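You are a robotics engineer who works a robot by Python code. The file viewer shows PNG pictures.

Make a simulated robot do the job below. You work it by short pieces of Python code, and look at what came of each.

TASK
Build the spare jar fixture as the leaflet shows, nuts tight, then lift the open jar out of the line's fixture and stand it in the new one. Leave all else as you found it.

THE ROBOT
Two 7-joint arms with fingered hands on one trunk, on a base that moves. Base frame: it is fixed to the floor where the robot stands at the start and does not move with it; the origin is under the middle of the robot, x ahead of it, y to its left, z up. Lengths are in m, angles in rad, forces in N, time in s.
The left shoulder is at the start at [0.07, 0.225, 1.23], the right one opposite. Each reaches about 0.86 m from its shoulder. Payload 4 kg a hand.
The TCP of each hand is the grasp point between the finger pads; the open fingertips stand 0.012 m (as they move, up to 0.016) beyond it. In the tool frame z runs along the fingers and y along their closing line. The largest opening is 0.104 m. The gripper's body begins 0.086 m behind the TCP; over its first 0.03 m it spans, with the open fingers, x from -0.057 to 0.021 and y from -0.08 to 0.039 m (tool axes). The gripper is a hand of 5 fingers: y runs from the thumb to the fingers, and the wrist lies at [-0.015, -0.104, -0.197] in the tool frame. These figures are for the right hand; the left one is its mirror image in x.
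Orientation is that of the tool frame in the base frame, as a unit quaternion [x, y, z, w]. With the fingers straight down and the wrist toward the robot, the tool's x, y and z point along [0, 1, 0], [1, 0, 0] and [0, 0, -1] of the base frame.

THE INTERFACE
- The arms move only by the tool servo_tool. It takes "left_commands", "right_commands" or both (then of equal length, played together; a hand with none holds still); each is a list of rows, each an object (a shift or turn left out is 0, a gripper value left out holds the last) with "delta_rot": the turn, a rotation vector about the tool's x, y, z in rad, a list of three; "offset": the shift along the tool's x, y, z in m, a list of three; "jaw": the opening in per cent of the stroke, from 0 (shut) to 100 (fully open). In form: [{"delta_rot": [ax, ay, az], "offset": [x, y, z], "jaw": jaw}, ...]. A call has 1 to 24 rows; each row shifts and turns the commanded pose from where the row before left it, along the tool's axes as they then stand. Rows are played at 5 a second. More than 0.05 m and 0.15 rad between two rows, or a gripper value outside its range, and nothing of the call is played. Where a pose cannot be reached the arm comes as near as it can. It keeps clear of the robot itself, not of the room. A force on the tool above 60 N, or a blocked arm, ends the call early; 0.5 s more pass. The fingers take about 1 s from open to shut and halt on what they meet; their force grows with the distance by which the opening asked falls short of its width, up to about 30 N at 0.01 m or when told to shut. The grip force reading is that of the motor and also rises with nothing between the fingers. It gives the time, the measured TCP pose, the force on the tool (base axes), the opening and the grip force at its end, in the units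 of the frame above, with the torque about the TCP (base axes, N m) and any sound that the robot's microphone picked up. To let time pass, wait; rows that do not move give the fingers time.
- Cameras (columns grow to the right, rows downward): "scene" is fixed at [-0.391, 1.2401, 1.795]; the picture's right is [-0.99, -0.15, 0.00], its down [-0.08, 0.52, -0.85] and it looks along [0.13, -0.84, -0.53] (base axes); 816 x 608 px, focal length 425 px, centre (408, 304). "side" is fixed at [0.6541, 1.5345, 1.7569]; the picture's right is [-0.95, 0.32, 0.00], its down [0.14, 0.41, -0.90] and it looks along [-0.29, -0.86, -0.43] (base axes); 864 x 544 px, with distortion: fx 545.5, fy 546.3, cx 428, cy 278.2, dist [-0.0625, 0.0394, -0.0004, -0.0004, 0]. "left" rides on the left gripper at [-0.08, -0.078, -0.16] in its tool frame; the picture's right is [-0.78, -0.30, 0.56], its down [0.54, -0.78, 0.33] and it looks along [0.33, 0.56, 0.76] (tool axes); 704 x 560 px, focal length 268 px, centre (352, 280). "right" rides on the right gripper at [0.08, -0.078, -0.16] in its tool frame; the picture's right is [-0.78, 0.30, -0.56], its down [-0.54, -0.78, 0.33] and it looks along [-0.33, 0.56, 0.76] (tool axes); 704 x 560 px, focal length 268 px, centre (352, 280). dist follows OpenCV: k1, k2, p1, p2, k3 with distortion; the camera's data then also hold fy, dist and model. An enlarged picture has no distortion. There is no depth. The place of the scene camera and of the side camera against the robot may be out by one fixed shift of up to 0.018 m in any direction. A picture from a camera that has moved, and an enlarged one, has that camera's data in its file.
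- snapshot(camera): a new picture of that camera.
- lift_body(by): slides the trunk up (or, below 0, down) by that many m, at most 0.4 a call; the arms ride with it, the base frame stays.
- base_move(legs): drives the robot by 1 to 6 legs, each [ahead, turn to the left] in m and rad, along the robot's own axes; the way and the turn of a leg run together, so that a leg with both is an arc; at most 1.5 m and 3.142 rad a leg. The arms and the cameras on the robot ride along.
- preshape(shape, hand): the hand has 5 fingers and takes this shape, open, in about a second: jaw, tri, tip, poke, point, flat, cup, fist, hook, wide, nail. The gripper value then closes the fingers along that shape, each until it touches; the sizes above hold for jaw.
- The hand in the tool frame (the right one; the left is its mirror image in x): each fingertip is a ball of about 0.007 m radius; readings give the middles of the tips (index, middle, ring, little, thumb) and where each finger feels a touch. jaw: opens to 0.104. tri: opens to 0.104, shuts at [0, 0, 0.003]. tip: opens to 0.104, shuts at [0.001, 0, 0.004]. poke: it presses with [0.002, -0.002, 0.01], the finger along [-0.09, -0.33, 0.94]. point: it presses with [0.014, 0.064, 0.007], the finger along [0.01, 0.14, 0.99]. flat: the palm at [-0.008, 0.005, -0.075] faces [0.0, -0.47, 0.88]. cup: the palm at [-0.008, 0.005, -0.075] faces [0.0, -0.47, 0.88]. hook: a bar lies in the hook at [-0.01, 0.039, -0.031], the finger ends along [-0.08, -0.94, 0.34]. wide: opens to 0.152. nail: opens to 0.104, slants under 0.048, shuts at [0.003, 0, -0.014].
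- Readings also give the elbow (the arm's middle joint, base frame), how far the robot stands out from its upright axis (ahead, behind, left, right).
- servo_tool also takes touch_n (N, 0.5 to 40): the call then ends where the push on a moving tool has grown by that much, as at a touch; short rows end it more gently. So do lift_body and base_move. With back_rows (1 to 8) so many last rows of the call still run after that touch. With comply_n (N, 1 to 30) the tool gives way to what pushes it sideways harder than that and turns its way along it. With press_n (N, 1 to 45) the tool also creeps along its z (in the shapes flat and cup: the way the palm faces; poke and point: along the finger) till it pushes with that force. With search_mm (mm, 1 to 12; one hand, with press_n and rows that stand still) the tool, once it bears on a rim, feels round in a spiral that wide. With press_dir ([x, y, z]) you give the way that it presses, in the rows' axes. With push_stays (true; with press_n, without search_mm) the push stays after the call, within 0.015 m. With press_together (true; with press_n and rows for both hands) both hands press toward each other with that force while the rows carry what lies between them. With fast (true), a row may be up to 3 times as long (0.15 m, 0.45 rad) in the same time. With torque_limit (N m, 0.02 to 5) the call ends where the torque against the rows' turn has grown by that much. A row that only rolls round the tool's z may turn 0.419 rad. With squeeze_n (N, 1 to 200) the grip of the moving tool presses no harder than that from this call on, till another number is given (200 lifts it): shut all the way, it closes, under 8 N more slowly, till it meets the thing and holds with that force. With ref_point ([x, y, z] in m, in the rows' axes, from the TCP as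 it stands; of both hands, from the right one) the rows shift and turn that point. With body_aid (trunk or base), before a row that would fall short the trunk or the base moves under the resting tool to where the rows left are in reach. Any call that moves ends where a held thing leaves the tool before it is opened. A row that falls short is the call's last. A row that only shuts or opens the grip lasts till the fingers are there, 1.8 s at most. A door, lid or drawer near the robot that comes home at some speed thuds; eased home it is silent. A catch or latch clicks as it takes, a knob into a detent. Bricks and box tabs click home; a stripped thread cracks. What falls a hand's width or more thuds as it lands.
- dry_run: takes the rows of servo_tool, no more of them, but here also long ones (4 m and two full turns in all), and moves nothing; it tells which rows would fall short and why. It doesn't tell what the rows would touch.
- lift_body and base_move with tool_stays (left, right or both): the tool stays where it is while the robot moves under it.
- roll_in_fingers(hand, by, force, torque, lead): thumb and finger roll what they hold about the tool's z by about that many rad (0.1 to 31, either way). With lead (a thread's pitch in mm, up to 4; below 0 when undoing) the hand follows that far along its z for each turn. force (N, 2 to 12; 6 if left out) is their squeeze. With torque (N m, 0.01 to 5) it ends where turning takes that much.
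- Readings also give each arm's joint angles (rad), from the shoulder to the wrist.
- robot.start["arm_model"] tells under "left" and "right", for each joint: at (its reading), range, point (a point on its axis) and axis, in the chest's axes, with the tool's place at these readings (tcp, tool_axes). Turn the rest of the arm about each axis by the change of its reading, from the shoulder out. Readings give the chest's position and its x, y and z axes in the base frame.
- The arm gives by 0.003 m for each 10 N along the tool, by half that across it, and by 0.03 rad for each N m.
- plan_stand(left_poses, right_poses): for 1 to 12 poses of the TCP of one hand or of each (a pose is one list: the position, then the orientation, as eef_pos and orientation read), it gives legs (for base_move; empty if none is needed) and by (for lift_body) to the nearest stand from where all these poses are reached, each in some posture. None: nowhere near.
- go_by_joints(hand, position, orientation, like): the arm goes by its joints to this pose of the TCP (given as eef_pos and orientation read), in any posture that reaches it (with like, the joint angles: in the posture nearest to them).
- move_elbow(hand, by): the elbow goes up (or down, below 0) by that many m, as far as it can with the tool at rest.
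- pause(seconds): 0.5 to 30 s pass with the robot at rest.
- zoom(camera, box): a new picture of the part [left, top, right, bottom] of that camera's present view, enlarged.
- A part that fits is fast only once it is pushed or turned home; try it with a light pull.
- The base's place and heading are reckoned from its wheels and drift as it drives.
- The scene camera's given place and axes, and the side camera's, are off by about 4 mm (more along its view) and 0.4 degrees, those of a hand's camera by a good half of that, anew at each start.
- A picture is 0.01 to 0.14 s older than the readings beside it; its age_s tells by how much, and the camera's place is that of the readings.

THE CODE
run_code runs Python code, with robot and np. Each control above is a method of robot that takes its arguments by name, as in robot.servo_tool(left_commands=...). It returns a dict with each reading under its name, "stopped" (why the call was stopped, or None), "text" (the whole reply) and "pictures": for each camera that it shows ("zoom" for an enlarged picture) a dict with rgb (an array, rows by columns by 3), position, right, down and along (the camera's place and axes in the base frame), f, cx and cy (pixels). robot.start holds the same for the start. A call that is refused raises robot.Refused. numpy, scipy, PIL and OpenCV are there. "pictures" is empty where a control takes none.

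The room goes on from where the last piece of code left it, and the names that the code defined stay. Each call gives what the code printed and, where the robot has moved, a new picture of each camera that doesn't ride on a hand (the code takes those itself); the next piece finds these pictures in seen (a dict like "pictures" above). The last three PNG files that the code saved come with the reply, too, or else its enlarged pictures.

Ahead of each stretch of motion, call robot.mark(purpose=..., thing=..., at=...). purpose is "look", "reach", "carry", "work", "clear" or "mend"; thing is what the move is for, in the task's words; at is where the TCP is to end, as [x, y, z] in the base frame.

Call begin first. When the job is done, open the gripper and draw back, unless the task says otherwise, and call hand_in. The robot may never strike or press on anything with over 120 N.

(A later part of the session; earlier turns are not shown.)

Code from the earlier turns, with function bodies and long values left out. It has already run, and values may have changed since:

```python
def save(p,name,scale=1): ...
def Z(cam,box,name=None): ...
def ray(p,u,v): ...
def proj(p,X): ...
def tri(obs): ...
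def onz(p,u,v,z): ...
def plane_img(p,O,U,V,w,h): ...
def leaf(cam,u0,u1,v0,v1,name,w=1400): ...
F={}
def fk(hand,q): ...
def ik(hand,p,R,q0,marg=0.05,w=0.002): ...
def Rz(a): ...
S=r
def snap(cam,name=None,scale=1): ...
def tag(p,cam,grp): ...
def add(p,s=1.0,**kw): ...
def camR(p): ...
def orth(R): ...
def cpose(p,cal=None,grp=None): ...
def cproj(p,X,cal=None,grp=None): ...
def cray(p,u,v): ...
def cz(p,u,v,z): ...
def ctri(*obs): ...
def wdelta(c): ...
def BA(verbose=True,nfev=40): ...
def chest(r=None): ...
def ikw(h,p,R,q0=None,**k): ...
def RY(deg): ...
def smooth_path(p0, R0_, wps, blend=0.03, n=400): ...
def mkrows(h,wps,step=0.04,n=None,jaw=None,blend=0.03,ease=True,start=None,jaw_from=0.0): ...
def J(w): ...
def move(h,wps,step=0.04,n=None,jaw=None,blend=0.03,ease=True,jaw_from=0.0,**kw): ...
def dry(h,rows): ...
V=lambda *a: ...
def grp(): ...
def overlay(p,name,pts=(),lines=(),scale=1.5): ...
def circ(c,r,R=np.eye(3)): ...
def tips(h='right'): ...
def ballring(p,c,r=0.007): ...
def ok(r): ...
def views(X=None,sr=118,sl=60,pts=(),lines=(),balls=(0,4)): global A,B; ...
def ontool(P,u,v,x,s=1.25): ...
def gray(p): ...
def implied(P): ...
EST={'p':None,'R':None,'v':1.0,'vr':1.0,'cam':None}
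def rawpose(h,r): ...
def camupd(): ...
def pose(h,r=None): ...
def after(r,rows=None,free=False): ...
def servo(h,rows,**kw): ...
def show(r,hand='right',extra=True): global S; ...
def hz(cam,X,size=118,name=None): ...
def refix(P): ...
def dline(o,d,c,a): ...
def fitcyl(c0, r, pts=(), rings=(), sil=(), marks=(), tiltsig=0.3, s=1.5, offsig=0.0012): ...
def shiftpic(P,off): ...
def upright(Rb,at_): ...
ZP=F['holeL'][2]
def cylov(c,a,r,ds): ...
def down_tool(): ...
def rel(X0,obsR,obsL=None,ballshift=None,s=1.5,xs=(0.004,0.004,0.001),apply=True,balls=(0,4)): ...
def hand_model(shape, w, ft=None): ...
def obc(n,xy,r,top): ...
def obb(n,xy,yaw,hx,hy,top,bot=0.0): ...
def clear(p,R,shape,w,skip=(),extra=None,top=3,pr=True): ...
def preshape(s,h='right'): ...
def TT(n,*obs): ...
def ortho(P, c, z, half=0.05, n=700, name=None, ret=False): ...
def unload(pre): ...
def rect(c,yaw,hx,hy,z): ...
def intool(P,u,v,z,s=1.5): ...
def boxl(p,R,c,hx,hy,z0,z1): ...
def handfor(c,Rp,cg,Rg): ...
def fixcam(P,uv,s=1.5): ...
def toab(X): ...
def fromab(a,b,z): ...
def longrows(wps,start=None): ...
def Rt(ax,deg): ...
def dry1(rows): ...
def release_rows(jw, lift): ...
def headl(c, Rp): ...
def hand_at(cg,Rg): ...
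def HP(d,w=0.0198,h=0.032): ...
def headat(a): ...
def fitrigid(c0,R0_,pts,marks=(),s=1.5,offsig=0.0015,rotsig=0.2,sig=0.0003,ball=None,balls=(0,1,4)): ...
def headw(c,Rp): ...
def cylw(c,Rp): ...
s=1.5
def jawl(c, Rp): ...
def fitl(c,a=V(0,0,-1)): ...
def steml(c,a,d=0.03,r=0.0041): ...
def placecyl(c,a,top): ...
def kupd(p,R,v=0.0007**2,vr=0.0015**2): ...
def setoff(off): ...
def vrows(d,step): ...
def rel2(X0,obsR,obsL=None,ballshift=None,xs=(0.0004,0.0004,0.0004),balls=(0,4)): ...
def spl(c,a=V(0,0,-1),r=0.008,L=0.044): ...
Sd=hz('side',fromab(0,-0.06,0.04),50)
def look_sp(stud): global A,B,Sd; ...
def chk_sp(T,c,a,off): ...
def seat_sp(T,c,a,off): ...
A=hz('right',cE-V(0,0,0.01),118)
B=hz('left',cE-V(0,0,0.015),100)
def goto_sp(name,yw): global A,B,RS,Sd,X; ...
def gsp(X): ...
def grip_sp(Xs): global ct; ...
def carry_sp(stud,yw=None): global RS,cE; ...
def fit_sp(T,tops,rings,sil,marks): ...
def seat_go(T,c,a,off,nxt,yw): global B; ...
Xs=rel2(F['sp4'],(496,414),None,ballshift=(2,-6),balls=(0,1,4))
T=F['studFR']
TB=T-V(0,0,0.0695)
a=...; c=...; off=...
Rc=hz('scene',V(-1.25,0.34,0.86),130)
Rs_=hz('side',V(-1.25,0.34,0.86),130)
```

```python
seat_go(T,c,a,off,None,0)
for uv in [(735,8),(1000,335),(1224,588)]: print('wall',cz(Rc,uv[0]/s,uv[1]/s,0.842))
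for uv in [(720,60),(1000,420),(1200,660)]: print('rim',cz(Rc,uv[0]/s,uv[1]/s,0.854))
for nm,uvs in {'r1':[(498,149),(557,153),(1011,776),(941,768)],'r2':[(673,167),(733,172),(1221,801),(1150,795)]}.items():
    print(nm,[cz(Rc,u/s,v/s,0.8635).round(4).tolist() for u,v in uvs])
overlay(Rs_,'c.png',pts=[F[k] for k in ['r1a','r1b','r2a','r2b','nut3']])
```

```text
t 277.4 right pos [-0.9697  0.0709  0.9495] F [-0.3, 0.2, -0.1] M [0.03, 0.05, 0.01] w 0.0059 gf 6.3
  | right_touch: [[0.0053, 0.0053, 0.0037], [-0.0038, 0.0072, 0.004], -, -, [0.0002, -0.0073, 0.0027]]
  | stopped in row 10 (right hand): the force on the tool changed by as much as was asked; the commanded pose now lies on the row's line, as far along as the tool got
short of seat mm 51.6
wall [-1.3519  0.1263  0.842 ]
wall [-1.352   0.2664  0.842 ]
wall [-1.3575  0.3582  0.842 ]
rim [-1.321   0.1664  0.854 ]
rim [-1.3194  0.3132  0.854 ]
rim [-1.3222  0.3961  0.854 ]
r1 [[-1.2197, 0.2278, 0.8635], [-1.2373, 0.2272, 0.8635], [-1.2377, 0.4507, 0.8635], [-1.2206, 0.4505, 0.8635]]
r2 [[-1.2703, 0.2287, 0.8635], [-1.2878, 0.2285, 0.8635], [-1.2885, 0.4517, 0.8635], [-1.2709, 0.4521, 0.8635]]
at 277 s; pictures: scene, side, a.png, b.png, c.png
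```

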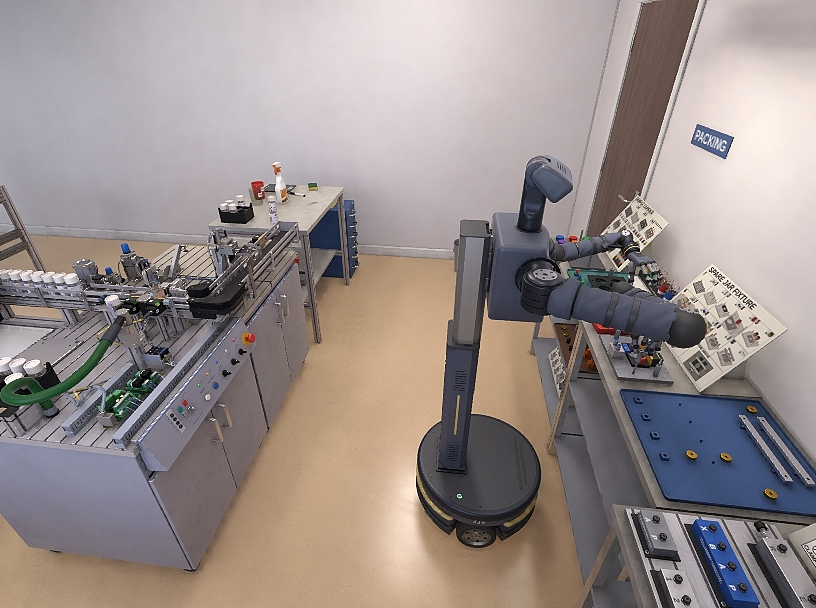

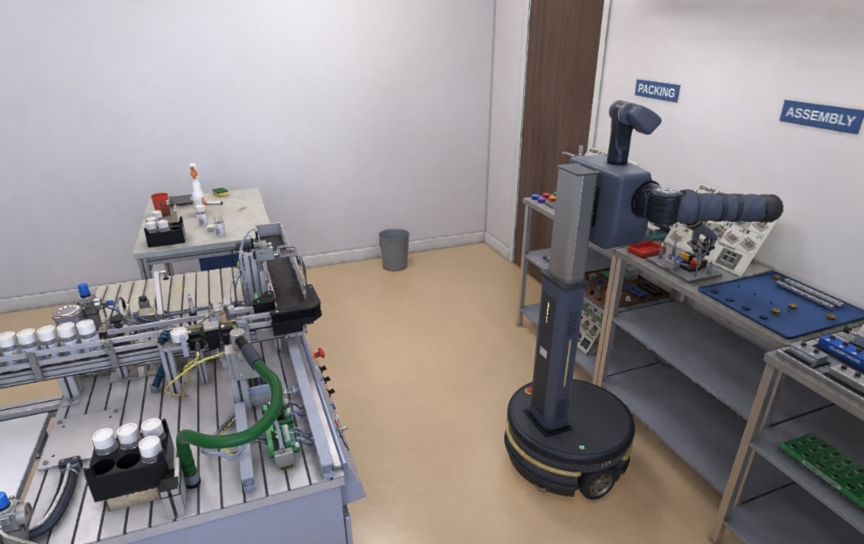

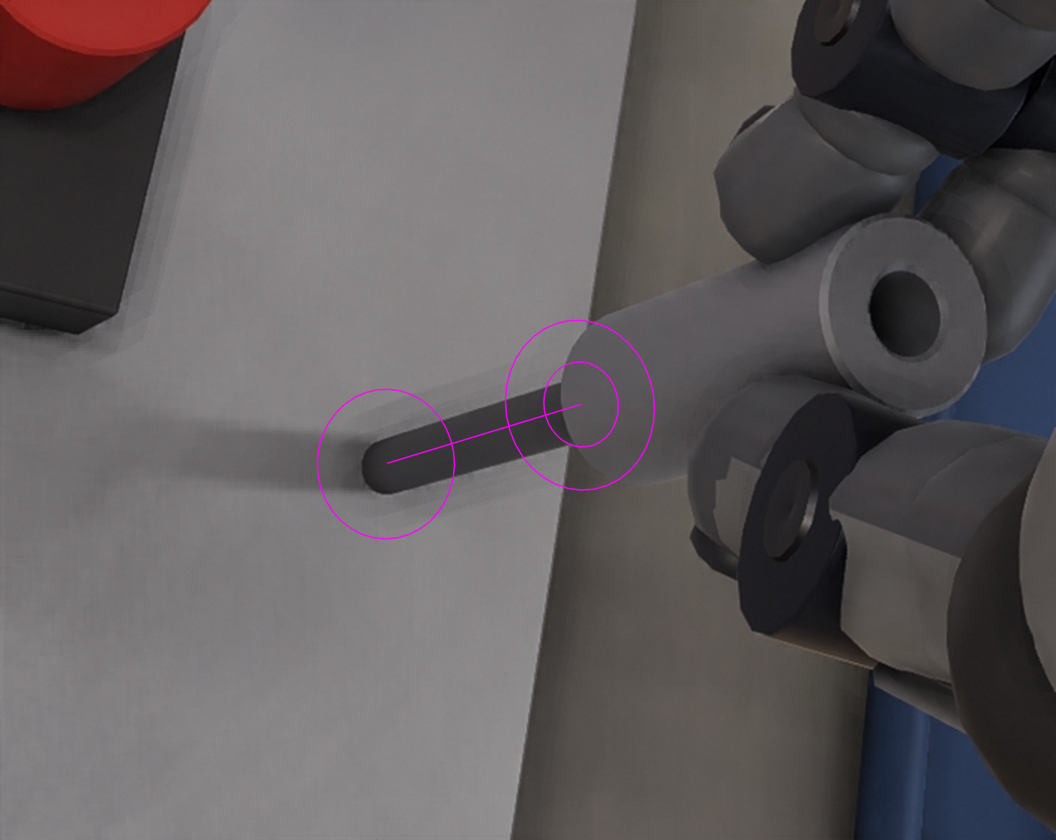

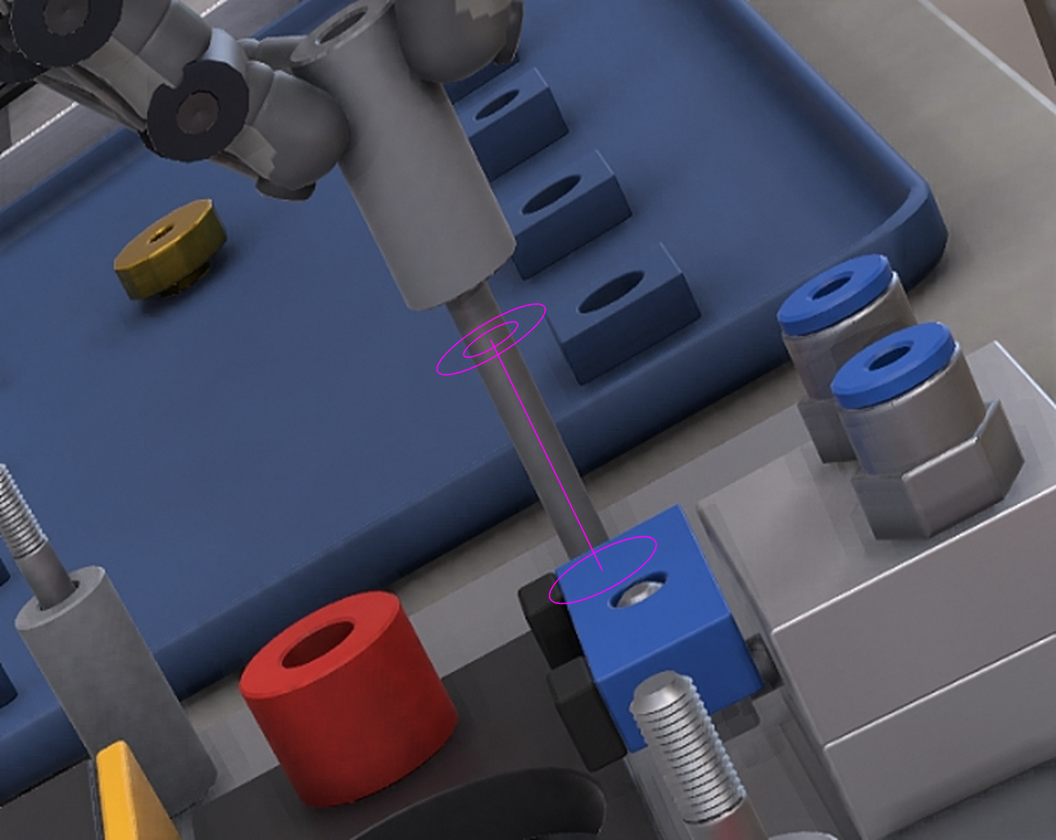

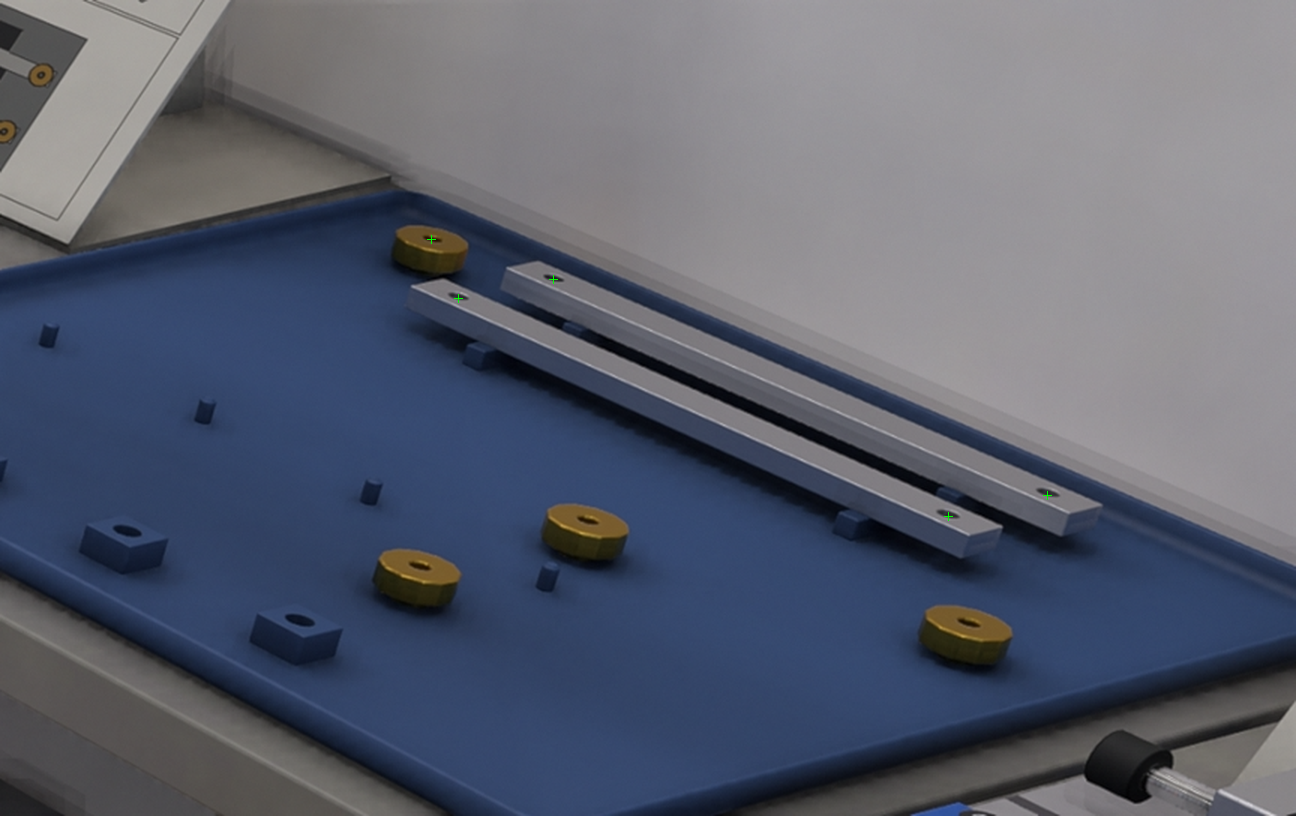

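```python
p0=pose('right')[0]
robot.mark(purpose='work',thing='spacer',at=(p0-V(0,0,0.0516)).tolist())
r=servo('right',vrows(V(0,0,-0.006),0.003)+vrows(V(0,0,-0.05),0.005),touch_n=6)
print((pose('right')[0]-p0)*1000)
cE=V(T[0],T[1],ZP+0.044)
Sd=hz('side',cE-V(0,0,0.01),60);overlay(Sd,'c.png',lines=spl(cE),pts=[F['studBR'],F['studFR'],F['pl_FR'],F['pl_BR']])
p,R=pose('right')
R1c_=(F['r1a']+F['r1b'])/2;R2c_=(F['r2a']+F['r2b'])/2
for Rc0 in [R1c_,R2c_]:
    dry1(longrows([(p+V(0,0,0.07),R),(Rc0+V(0,0,0.08),RY(0.25)),(Rc0,RY(0.25)),(Rc0+V(0,0,0.1),RY(0.25)),(fromab(0,0.035,0.11),RY(0.25)),(fromab(0,0.035,0.05),RY(0.25)),(fromab(0,-0.035,0.05),RY(0.25))]))
```

```text
t 278.6 right pos [-0.9709  0.0711  0.9466] F [0.3, -0.6, -0.9] M [0.01, -0.01, -0.03] w 0.007 gf 6.9
  | right_touch: [[0.0058, 0.0064, 0.0035], [-0.0042, 0.0071, 0.0034], -, -, [0.0003, -0.0061, 0.0028]]
  | stopped in row 4 (right hand): the force on the tool changed by as much as was asked; the commanded pose now lies on the row's line, as far along as the tool got
[-1.211   0.2016 -2.9618]
    every row is in reach
    every row is in reach
at 279 s; pictures: scene, side, c.png
```

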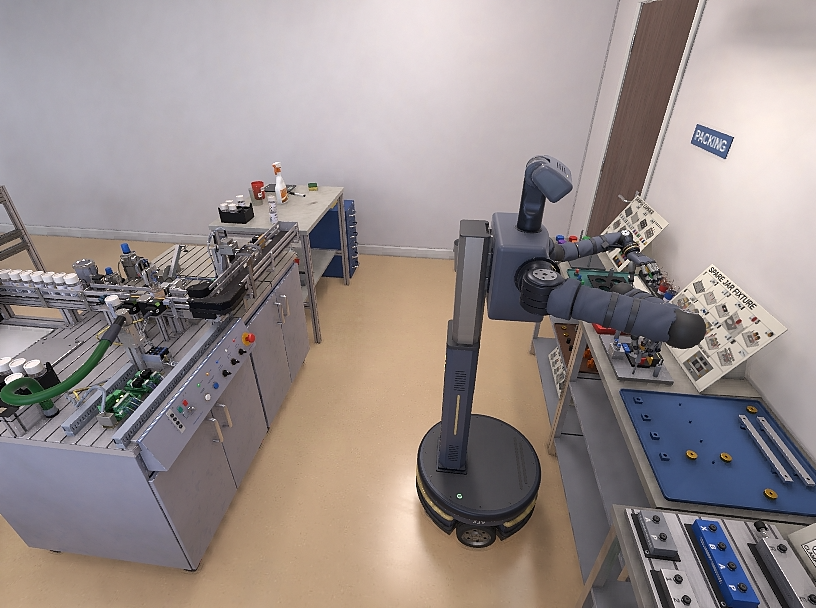

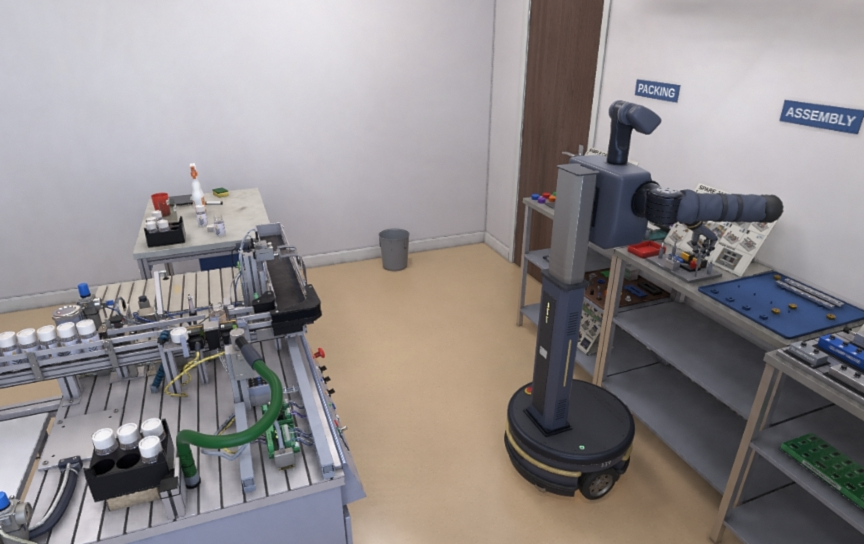

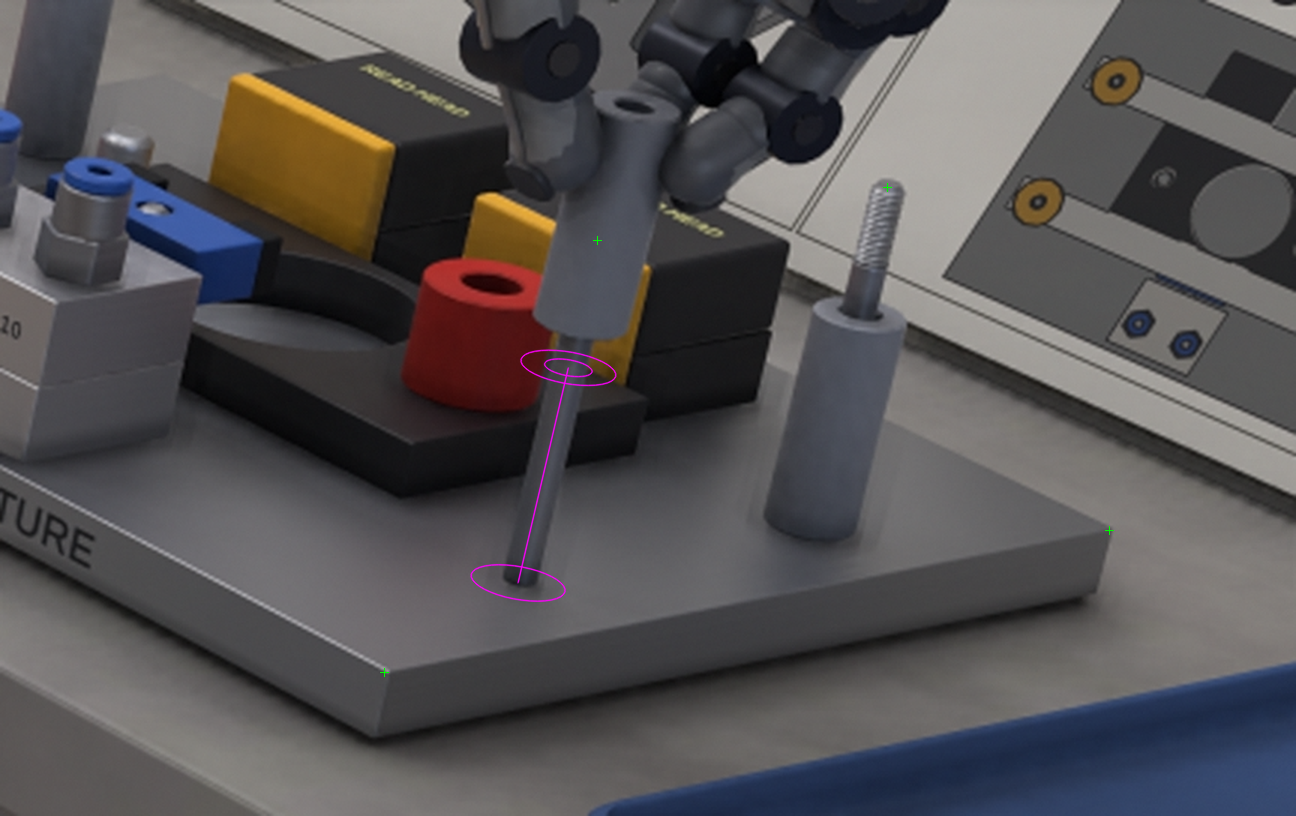

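```python
p,R=pose('right');cE=V(T[0],T[1],p[2]+0.0028)
ln=spl(cE)+[[T,T-V(0,0,0.0695)]]
A=hz('right',cE-V(0,0,0.035),118);overlay(A,'a.png',lines=ln,pts=[T-V(0,0,0.0695)])
B=hz('left',cE-V(0,0,0.028),60);overlay(B,'b.png',lines=ln)
Sd=hz('side',cE-V(0,0,0.032),45);overlay(Sd,'c.png',lines=ln)
print(S['text'])
```

```text
time: 278.6
left_eef_pos: [-1.0905, -0.3365, 0.9804]
left_orientation: [-0.15, 0.954, 0.257, -0.041]
left_ft_force: [-0.2, -0.1, 0.0]
left_moment: [0.05, 0.03, 0.02]
left_gripper_width: 0.104
left_grip_force: 0.1
left_shape: jaw
left_fingertips: [[-0.0059, 0.0586, 0.0028], [0.0107, 0.0599, 0.0037], [0.0277, 0.0597, 0.0005], [0.0426, 0.0575, -0.0193], [0.0, -0.0594, 0.0013]]
left_joint angles: [0.672, 0.688, -0.103, 1.1, 1.778, -1.593, -1.328]
left_elbow: [-0.7547, -0.4351, 1.0455]
right_eef_pos: [-0.9701, 0.0708, 0.9471]
right_orientation: [-0.608, 0.794, 0.013, 0.016]
right_ft_force: [0.3, -0.6, -0.9]
right_moment: [0.01, -0.01, -0.03]
right_gripper_width: 0.007
right_grip_force: 6.9
right_shape: tri
right_fingertips: [[0.0096, 0.0107, 0.0045], [-0.009, 0.0104, 0.0039], [-0.0244, -0.004, -0.0643], [-0.0367, -0.0045, -0.0698], [0.0004, -0.0119, 0.0026]]
right_touch: [[0.0058, 0.0064, 0.0035], [-0.0042, 0.0071, 0.0034], -, -, [0.0003, -0.0061, 0.0028]]
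right_joint angles: [1.58, 0.463, -1.883, 2.152, -2.304, 1.632, -1.107]
right_elbow: [-0.8934, 0.3496, 1.2253]
right joints allow a turn about the tool's z of: [4.712, -1.396]
trunk travel left (down, up): [-0.726, 0.214]
robot x, y, heading: [-0.5141, -0.0058, -3.127]
stands out: [0.643, 0.27, 0.568, 0.424]
chest position: [-0.514, -0.001, 1.2326]
chest axes: [[-0.9999, -0.0152, 0.0002], [0.0152, -0.9999, -0.0002], [0.0002, -0.0002, 1.0]]
stopped in row 4 (right hand): the force on the tool changed by as much as was asked; the commanded pose now lies on the row's line, as far along as the tool got
at 279 s; pictures: a.png, b.png, c.png
```

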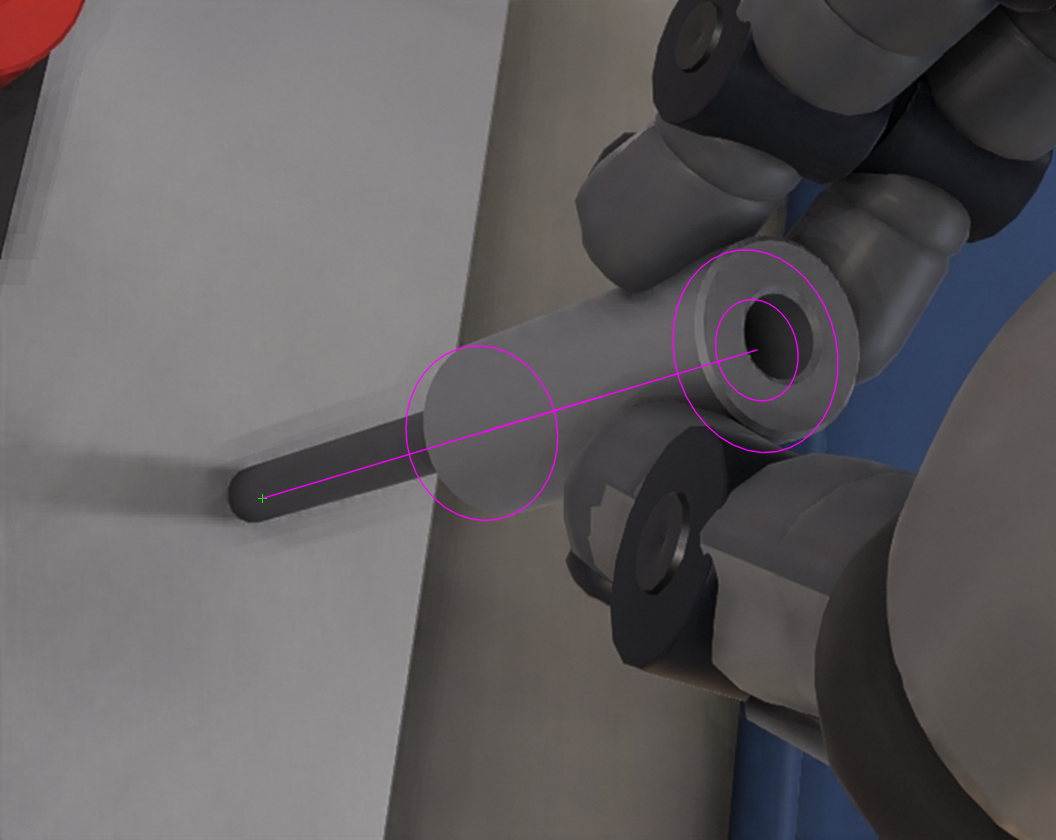

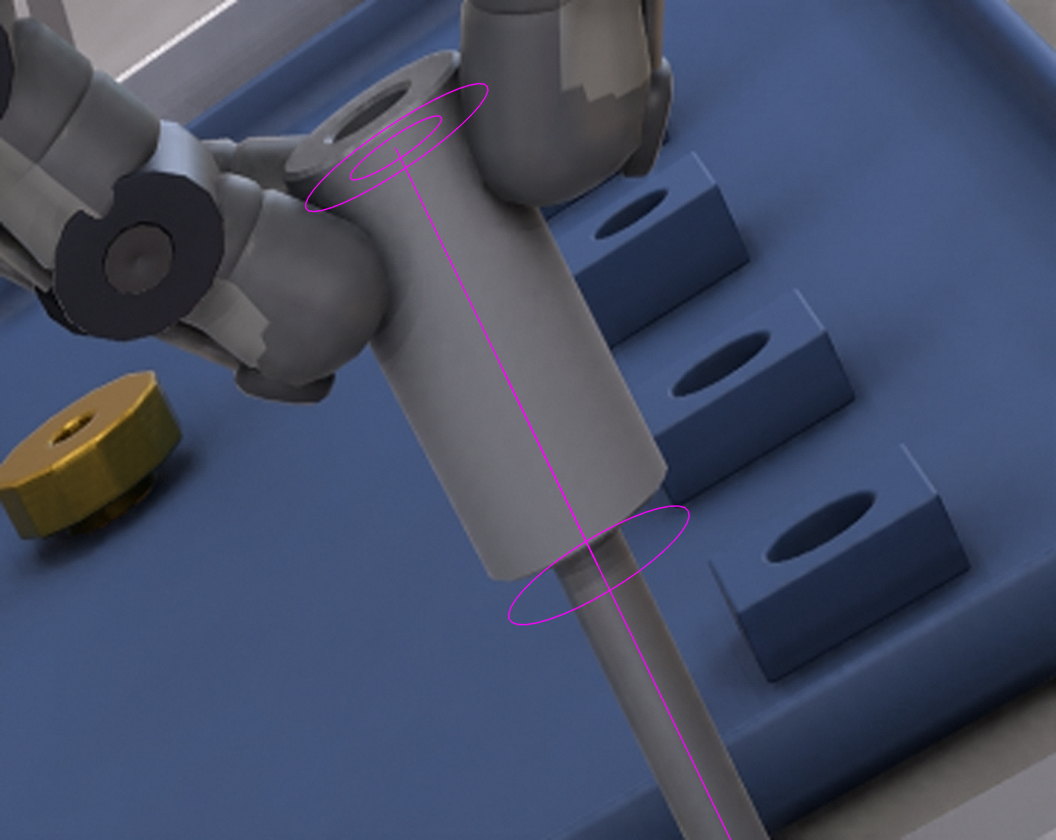

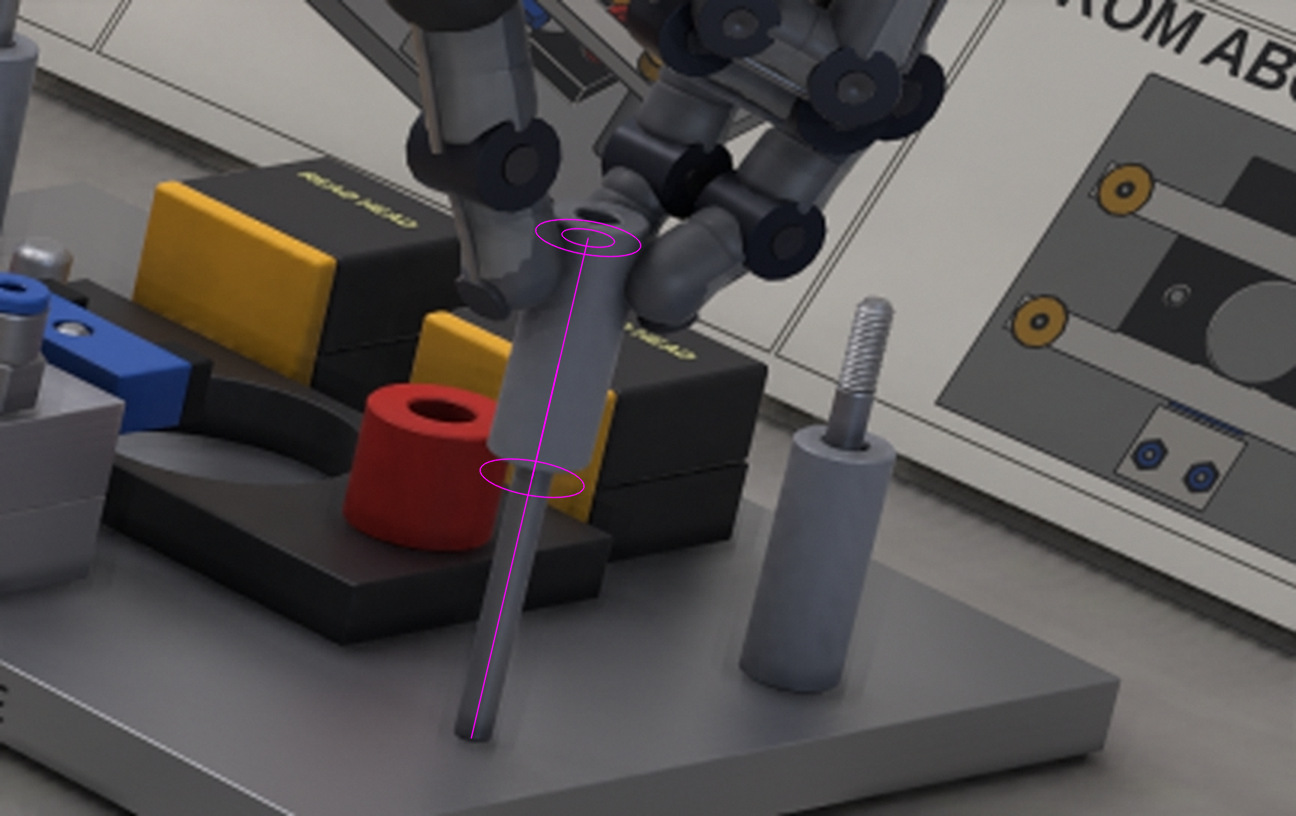

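```python
p0,R0s=pose('right')
robot.mark(purpose='work',thing='spacer',at=(p0-V(0,0,0.052)).tolist())
r=servo('right',[{},{},{}],press_n=4,search_mm=1.5,press_dir=(R0s.T@V(0,0,-1)).tolist())
print((pose('right')[0]-p0)*1000)
cE=V(T[0],T[1],ZP+0.044)
Sd=hz('side',cE-V(0,0,0.0),60);overlay(Sd,'c.png',lines=spl(cE),pts=[F['studBR'],F['studFR'],F['pl_FR'],F['pl_BR']])
```

```text
t 302.8 right pos [-0.971   0.0694  0.8911] F [0.57, -0.96, 1.8] M [0.0, 0.01, 0.01] w 0.0065 gf 6.9
  | right_touch: [[0.0048, 0.0049, 0.0047], [-0.0051, 0.0059, 0.0028], -, -, [-0.0011, -0.0073, 0.0034]]
  | the right tool went since the first touch: [-0.0005, -0.0011, -0.0017]
[ -0.1105  -1.6542 -55.4324]
at 303 s; pictures: scene, side, c.png
```

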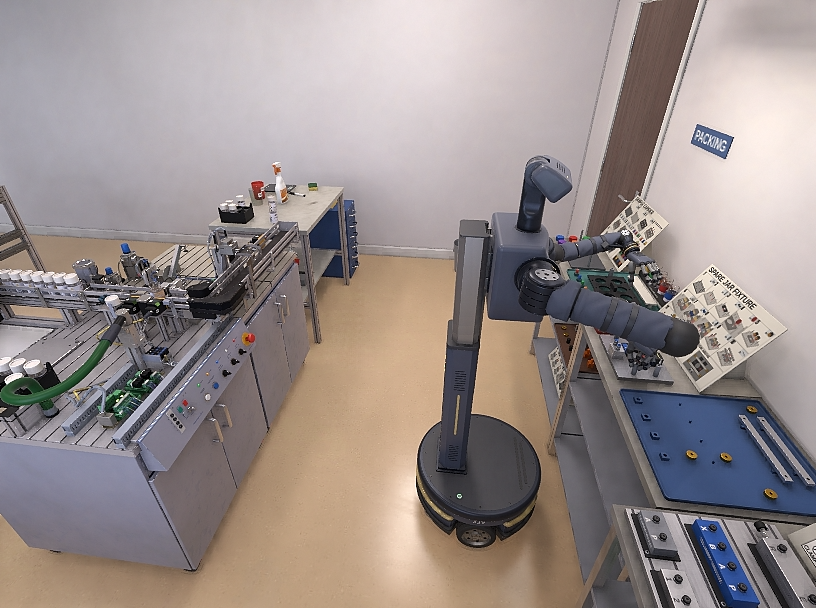

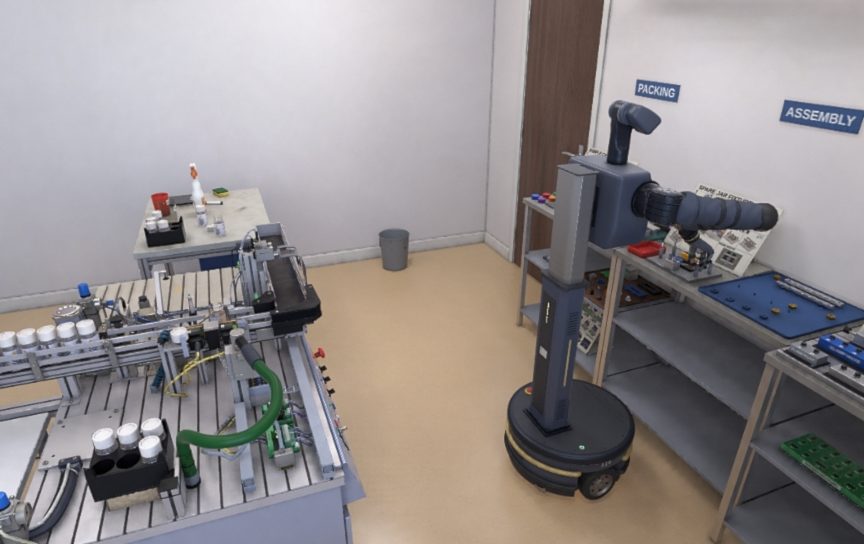

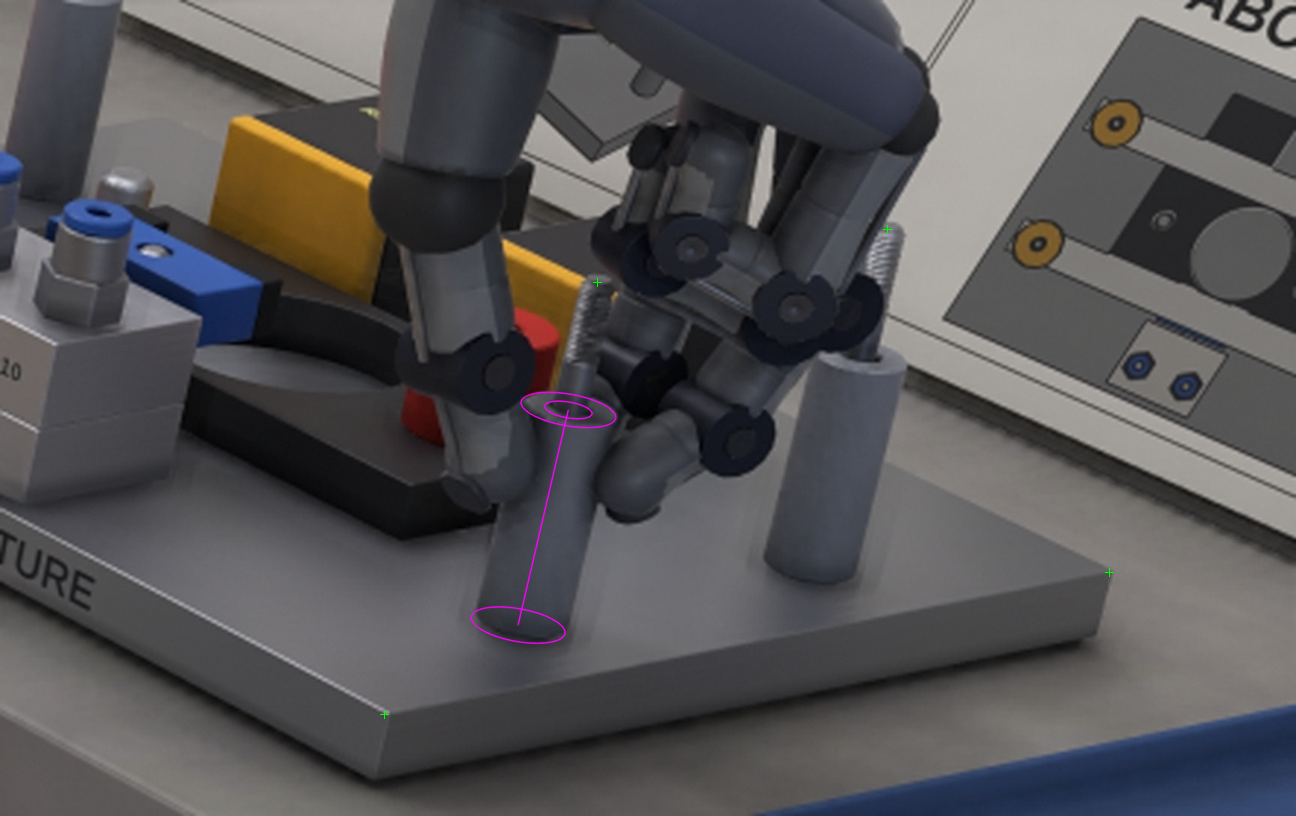

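```python
def raill(c,Rp,t=0.0105):
    P_=[(-0.1118,-0.0087),(0.1118,-0.0087),(0.1118,0.0087),(-0.1118,0.0087),(-0.1118,-0.0087)]
    ts=np.linspace(0,2*np.pi,25)
    out=[[c+Rp@V(x,y,0) for x,y in P_],[c+Rp@V(x,y,t) for x,y in P_]]
    for x0 in (-0.098,0.098): out.append([c+Rp@V(x0+0.0037*np.cos(t_),0.0037*np.sin(t_),0) for t_ in ts])
    return out
RR=RY(0.28)
def grl(X): return X-V(0,0,0.0008)-RR@V(0.0003,-0.0005,0)
def goto_rail(X,lift,w0):
    global A,B,Sd
    p,R=pose('right');g=grl(X);EST['bias']*=0.5
    d=(g-p)[:2];d/=np.linalg.norm(d)
    rows=mkrows('right',[(V(p[0],p[1],lift),R),(V(*(g[:2]-d*0.03),lift-0.01),RR),(g+V(0,0,0.05),RR),(g+V(0,0,0.017),RR)],0.04,jaw=J(0.029))
    t=robot.dry_run(right_commands=rows[:24])['text'].split('\n')[0];print(len(rows),t[:200]);assert t.startswith('every')
    robot.mark(purpose='reach',thing='rail',at=g.tolist())
    ok(servo('right',rows));print((pose('right')[0]-g)*1000)
    bl=lambda P:[ballring(P,t) for t in tips()[[0,1,4]]]
    A=hz('right',X+V(0,-0.035,0.0),330);overlay(A,'a.png',lines=raill(X,RR)+bl(A))
    B=hz('left',X+V(0,0,0.006),60);overlay(B,'b.png',lines=raill(X,RR)+bl(B))
    Sd=hz('side',X+V(0,0,0.003),110);overlay(Sd,'c.png',lines=raill(X,RR)+bl(Sd))
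robot.mark(purpose='clear',thing='spacer',at=(pose('right')[0]+V(0,0,0.07)).tolist())
ok(servo('right',[{'jaw':J(0.029)}]))
goto_rail(R1c_,0.965,0.029)
```

```text
t 305.5 right pos [-0.971   0.0691  0.8918] F [0.27, -0.01, -0.06] M [0.03, -0.01, 0.0] w 0.029 gf 0.0
15 every row is in reach
t 308.9 right pos [-1.2297  0.3403  0.8769] F [-0.5, -0.2, 0.4] M [0.02, -0.02, 0.0] w 0.029 gf 0.1
[-0.4985  0.9318 14.2165]
at 309 s; pictures: scene, side, a.png, b.png, c.png
```

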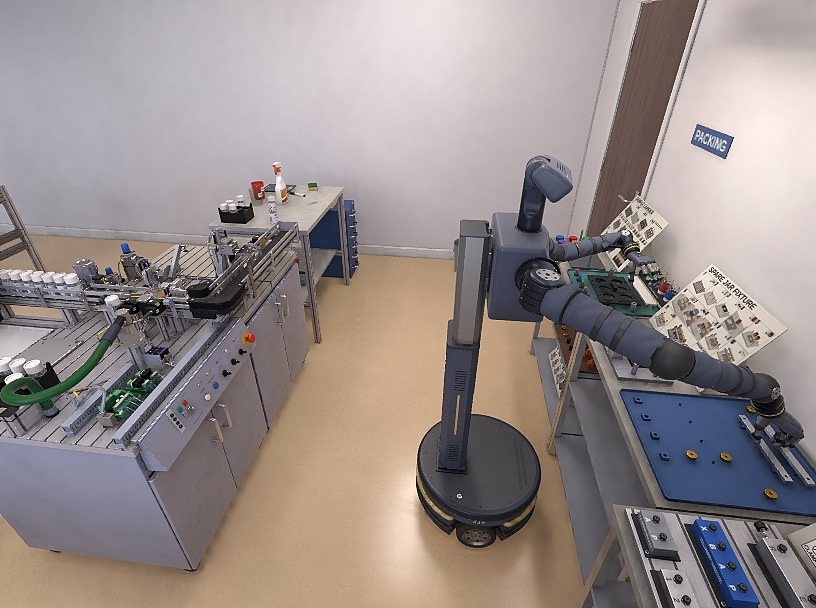

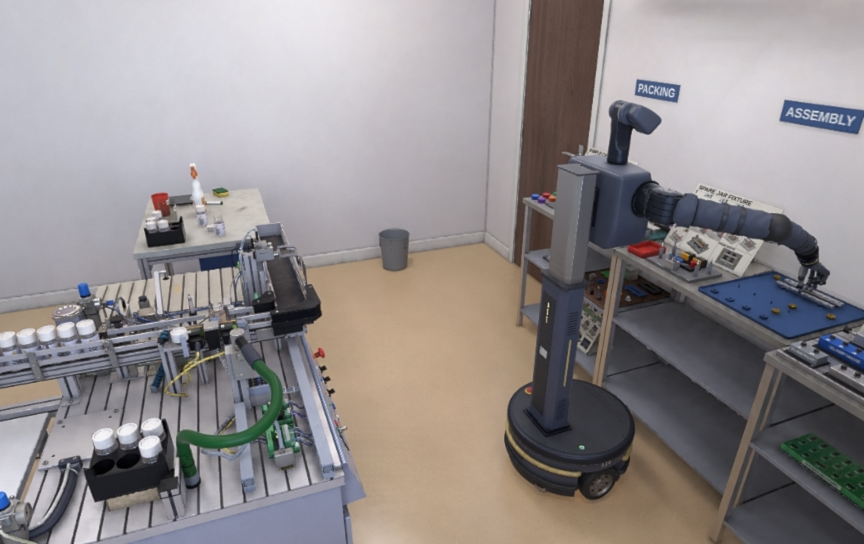

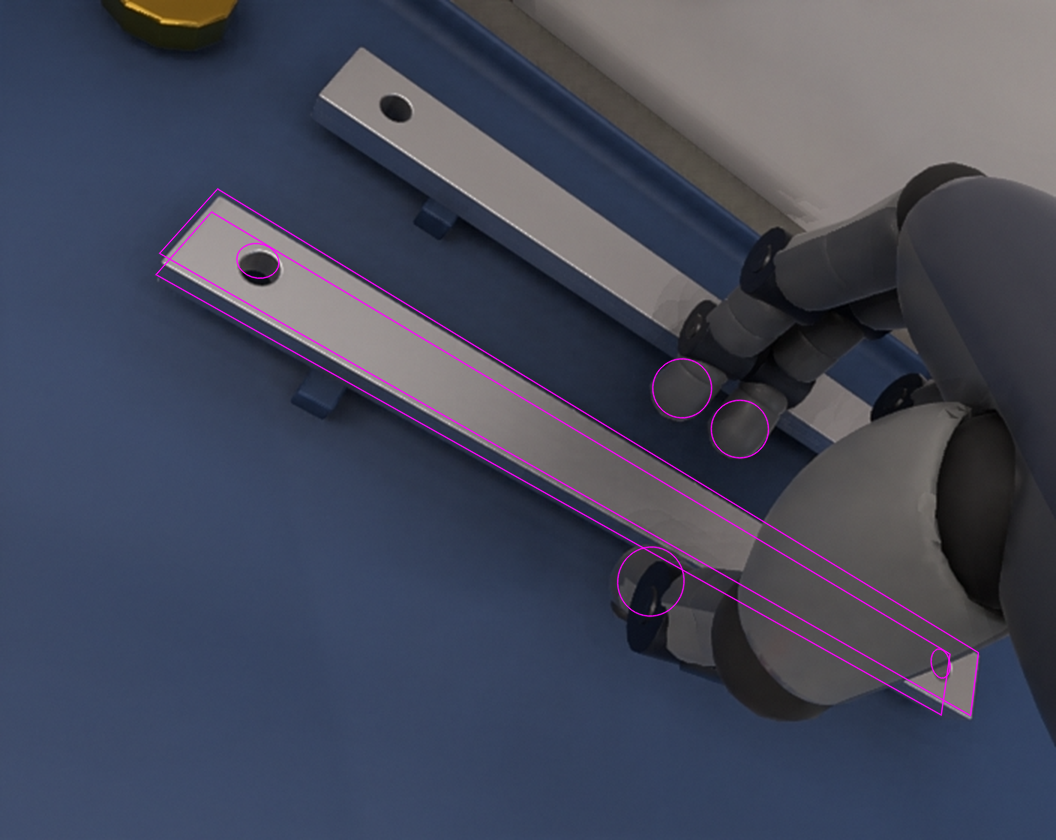

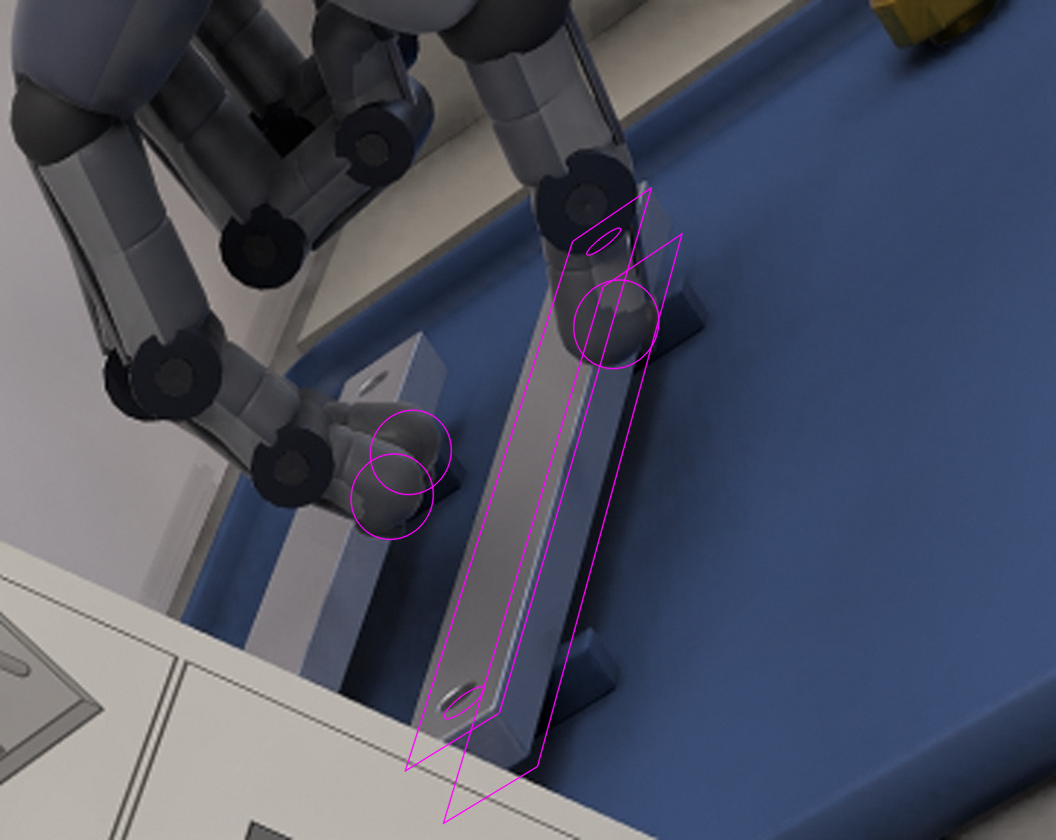

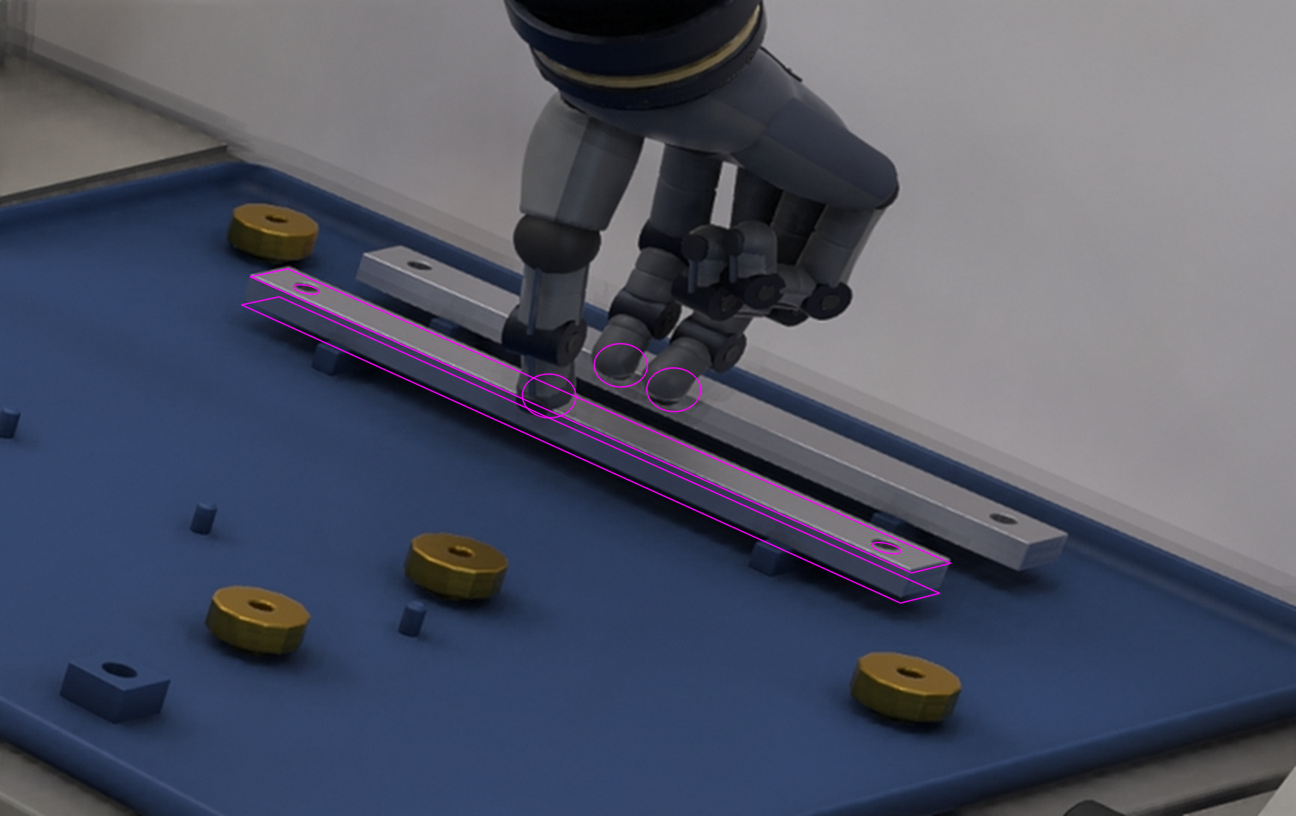

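```python
Rq={'hL':(0.098,0,0),'hR':(-0.098,0,0),'Lb':(0.1118,0.0087,0),'Lf':(0.1118,-0.0087,0),'Rb':(-0.1118,0.0087,0),'Rf':(-0.1118,-0.0087,0),'Lfb':(0.1118,-0.0087,0.01),'Rfb':(-0.1118,-0.0087,0.01),'Lbb':(0.1118,0.0087,0.01),'Rbb':(-0.1118,0.0087,0.01)}
pts=[(A,260,266,Rq['hL']),(A,220,196,Rq['Lb']),(A,163,262,Rq['Lf']),(A,978,655,Rq['Rb']),(A,971,718,Rq['Rf']),
(Sd,307,288,Rq['hL']),(Sd,885,546,Rq['hR']),(Rc,550,184,Rq['hL']),(Rc,944,728,Rq['hR'])]
c,Rp,off=fitrigid(R1c_,RR,pts,rotsig=0.005,sig=0.0004,ball=(-2,-3))
setoff(off);g=grl(c)
robot.mark(purpose='reach',thing='rail',at=g.tolist())
ok(move('right',[(g+V(0,0,0.009),RR),(g,RR)],step=0.008,blend=0.004,touch_n=5))
ok(servo('right',[{'jaw':0},{},{}],squeeze_n=18))
print(S['right_fingertips'])
X=c;bl=lambda P:[ballring(P,t) for t in tips()[[0,1,4]]]
A=hz('right',X+V(0,-0.035,0.0),330);overlay(A,'a.png',lines=raill(X,RR)+bl(A))
Sd=hz('side',X+V(0,0,0.003),110);overlay(Sd,'c.png',lines=raill(X,RR)+bl(Sd))
```

```text
c [-1.2283  0.3394  0.8639] rot deg [ 0.05 -0.01  0.01] off [-0.0001 -0.0007  0.0012] res mm [0.18 0.14 0.4  0.18 0.13 0.33 0.45 0.28 0.08 0.28]
t 310.2 right pos [-1.2287  0.3393  0.8628] F [0.1, -0.4, -1.1] M [-0.02, -0.02, 0.01] w 0.029 gf 0.0
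  err mm [ 0.1 -0.4 -0.3] deg [ 0.09 -0.05 -0.1 ]
t 312.1 right pos [-1.2287  0.3391  0.8625] F [-0.2, 0.14, 0.08] M [-0.03, 0.02, -0.02] w 0.0126 gf 18.8
  | right_touch: [[0.0081, 0.0083, 0.0044], [-0.009, 0.0072, 0.0037], -, -, [0.0001, -0.0106, 0.0026]]
[[0.008, 0.0132, 0.0039], [-0.0094, 0.0133, 0.004], [-0.0252, -0.0057, -0.0638], [-0.0364, -0.007, -0.0683], [0.0004, -0.0156, 0.003]]
at 312 s; pictures: scene, side, a.png, c.png
```

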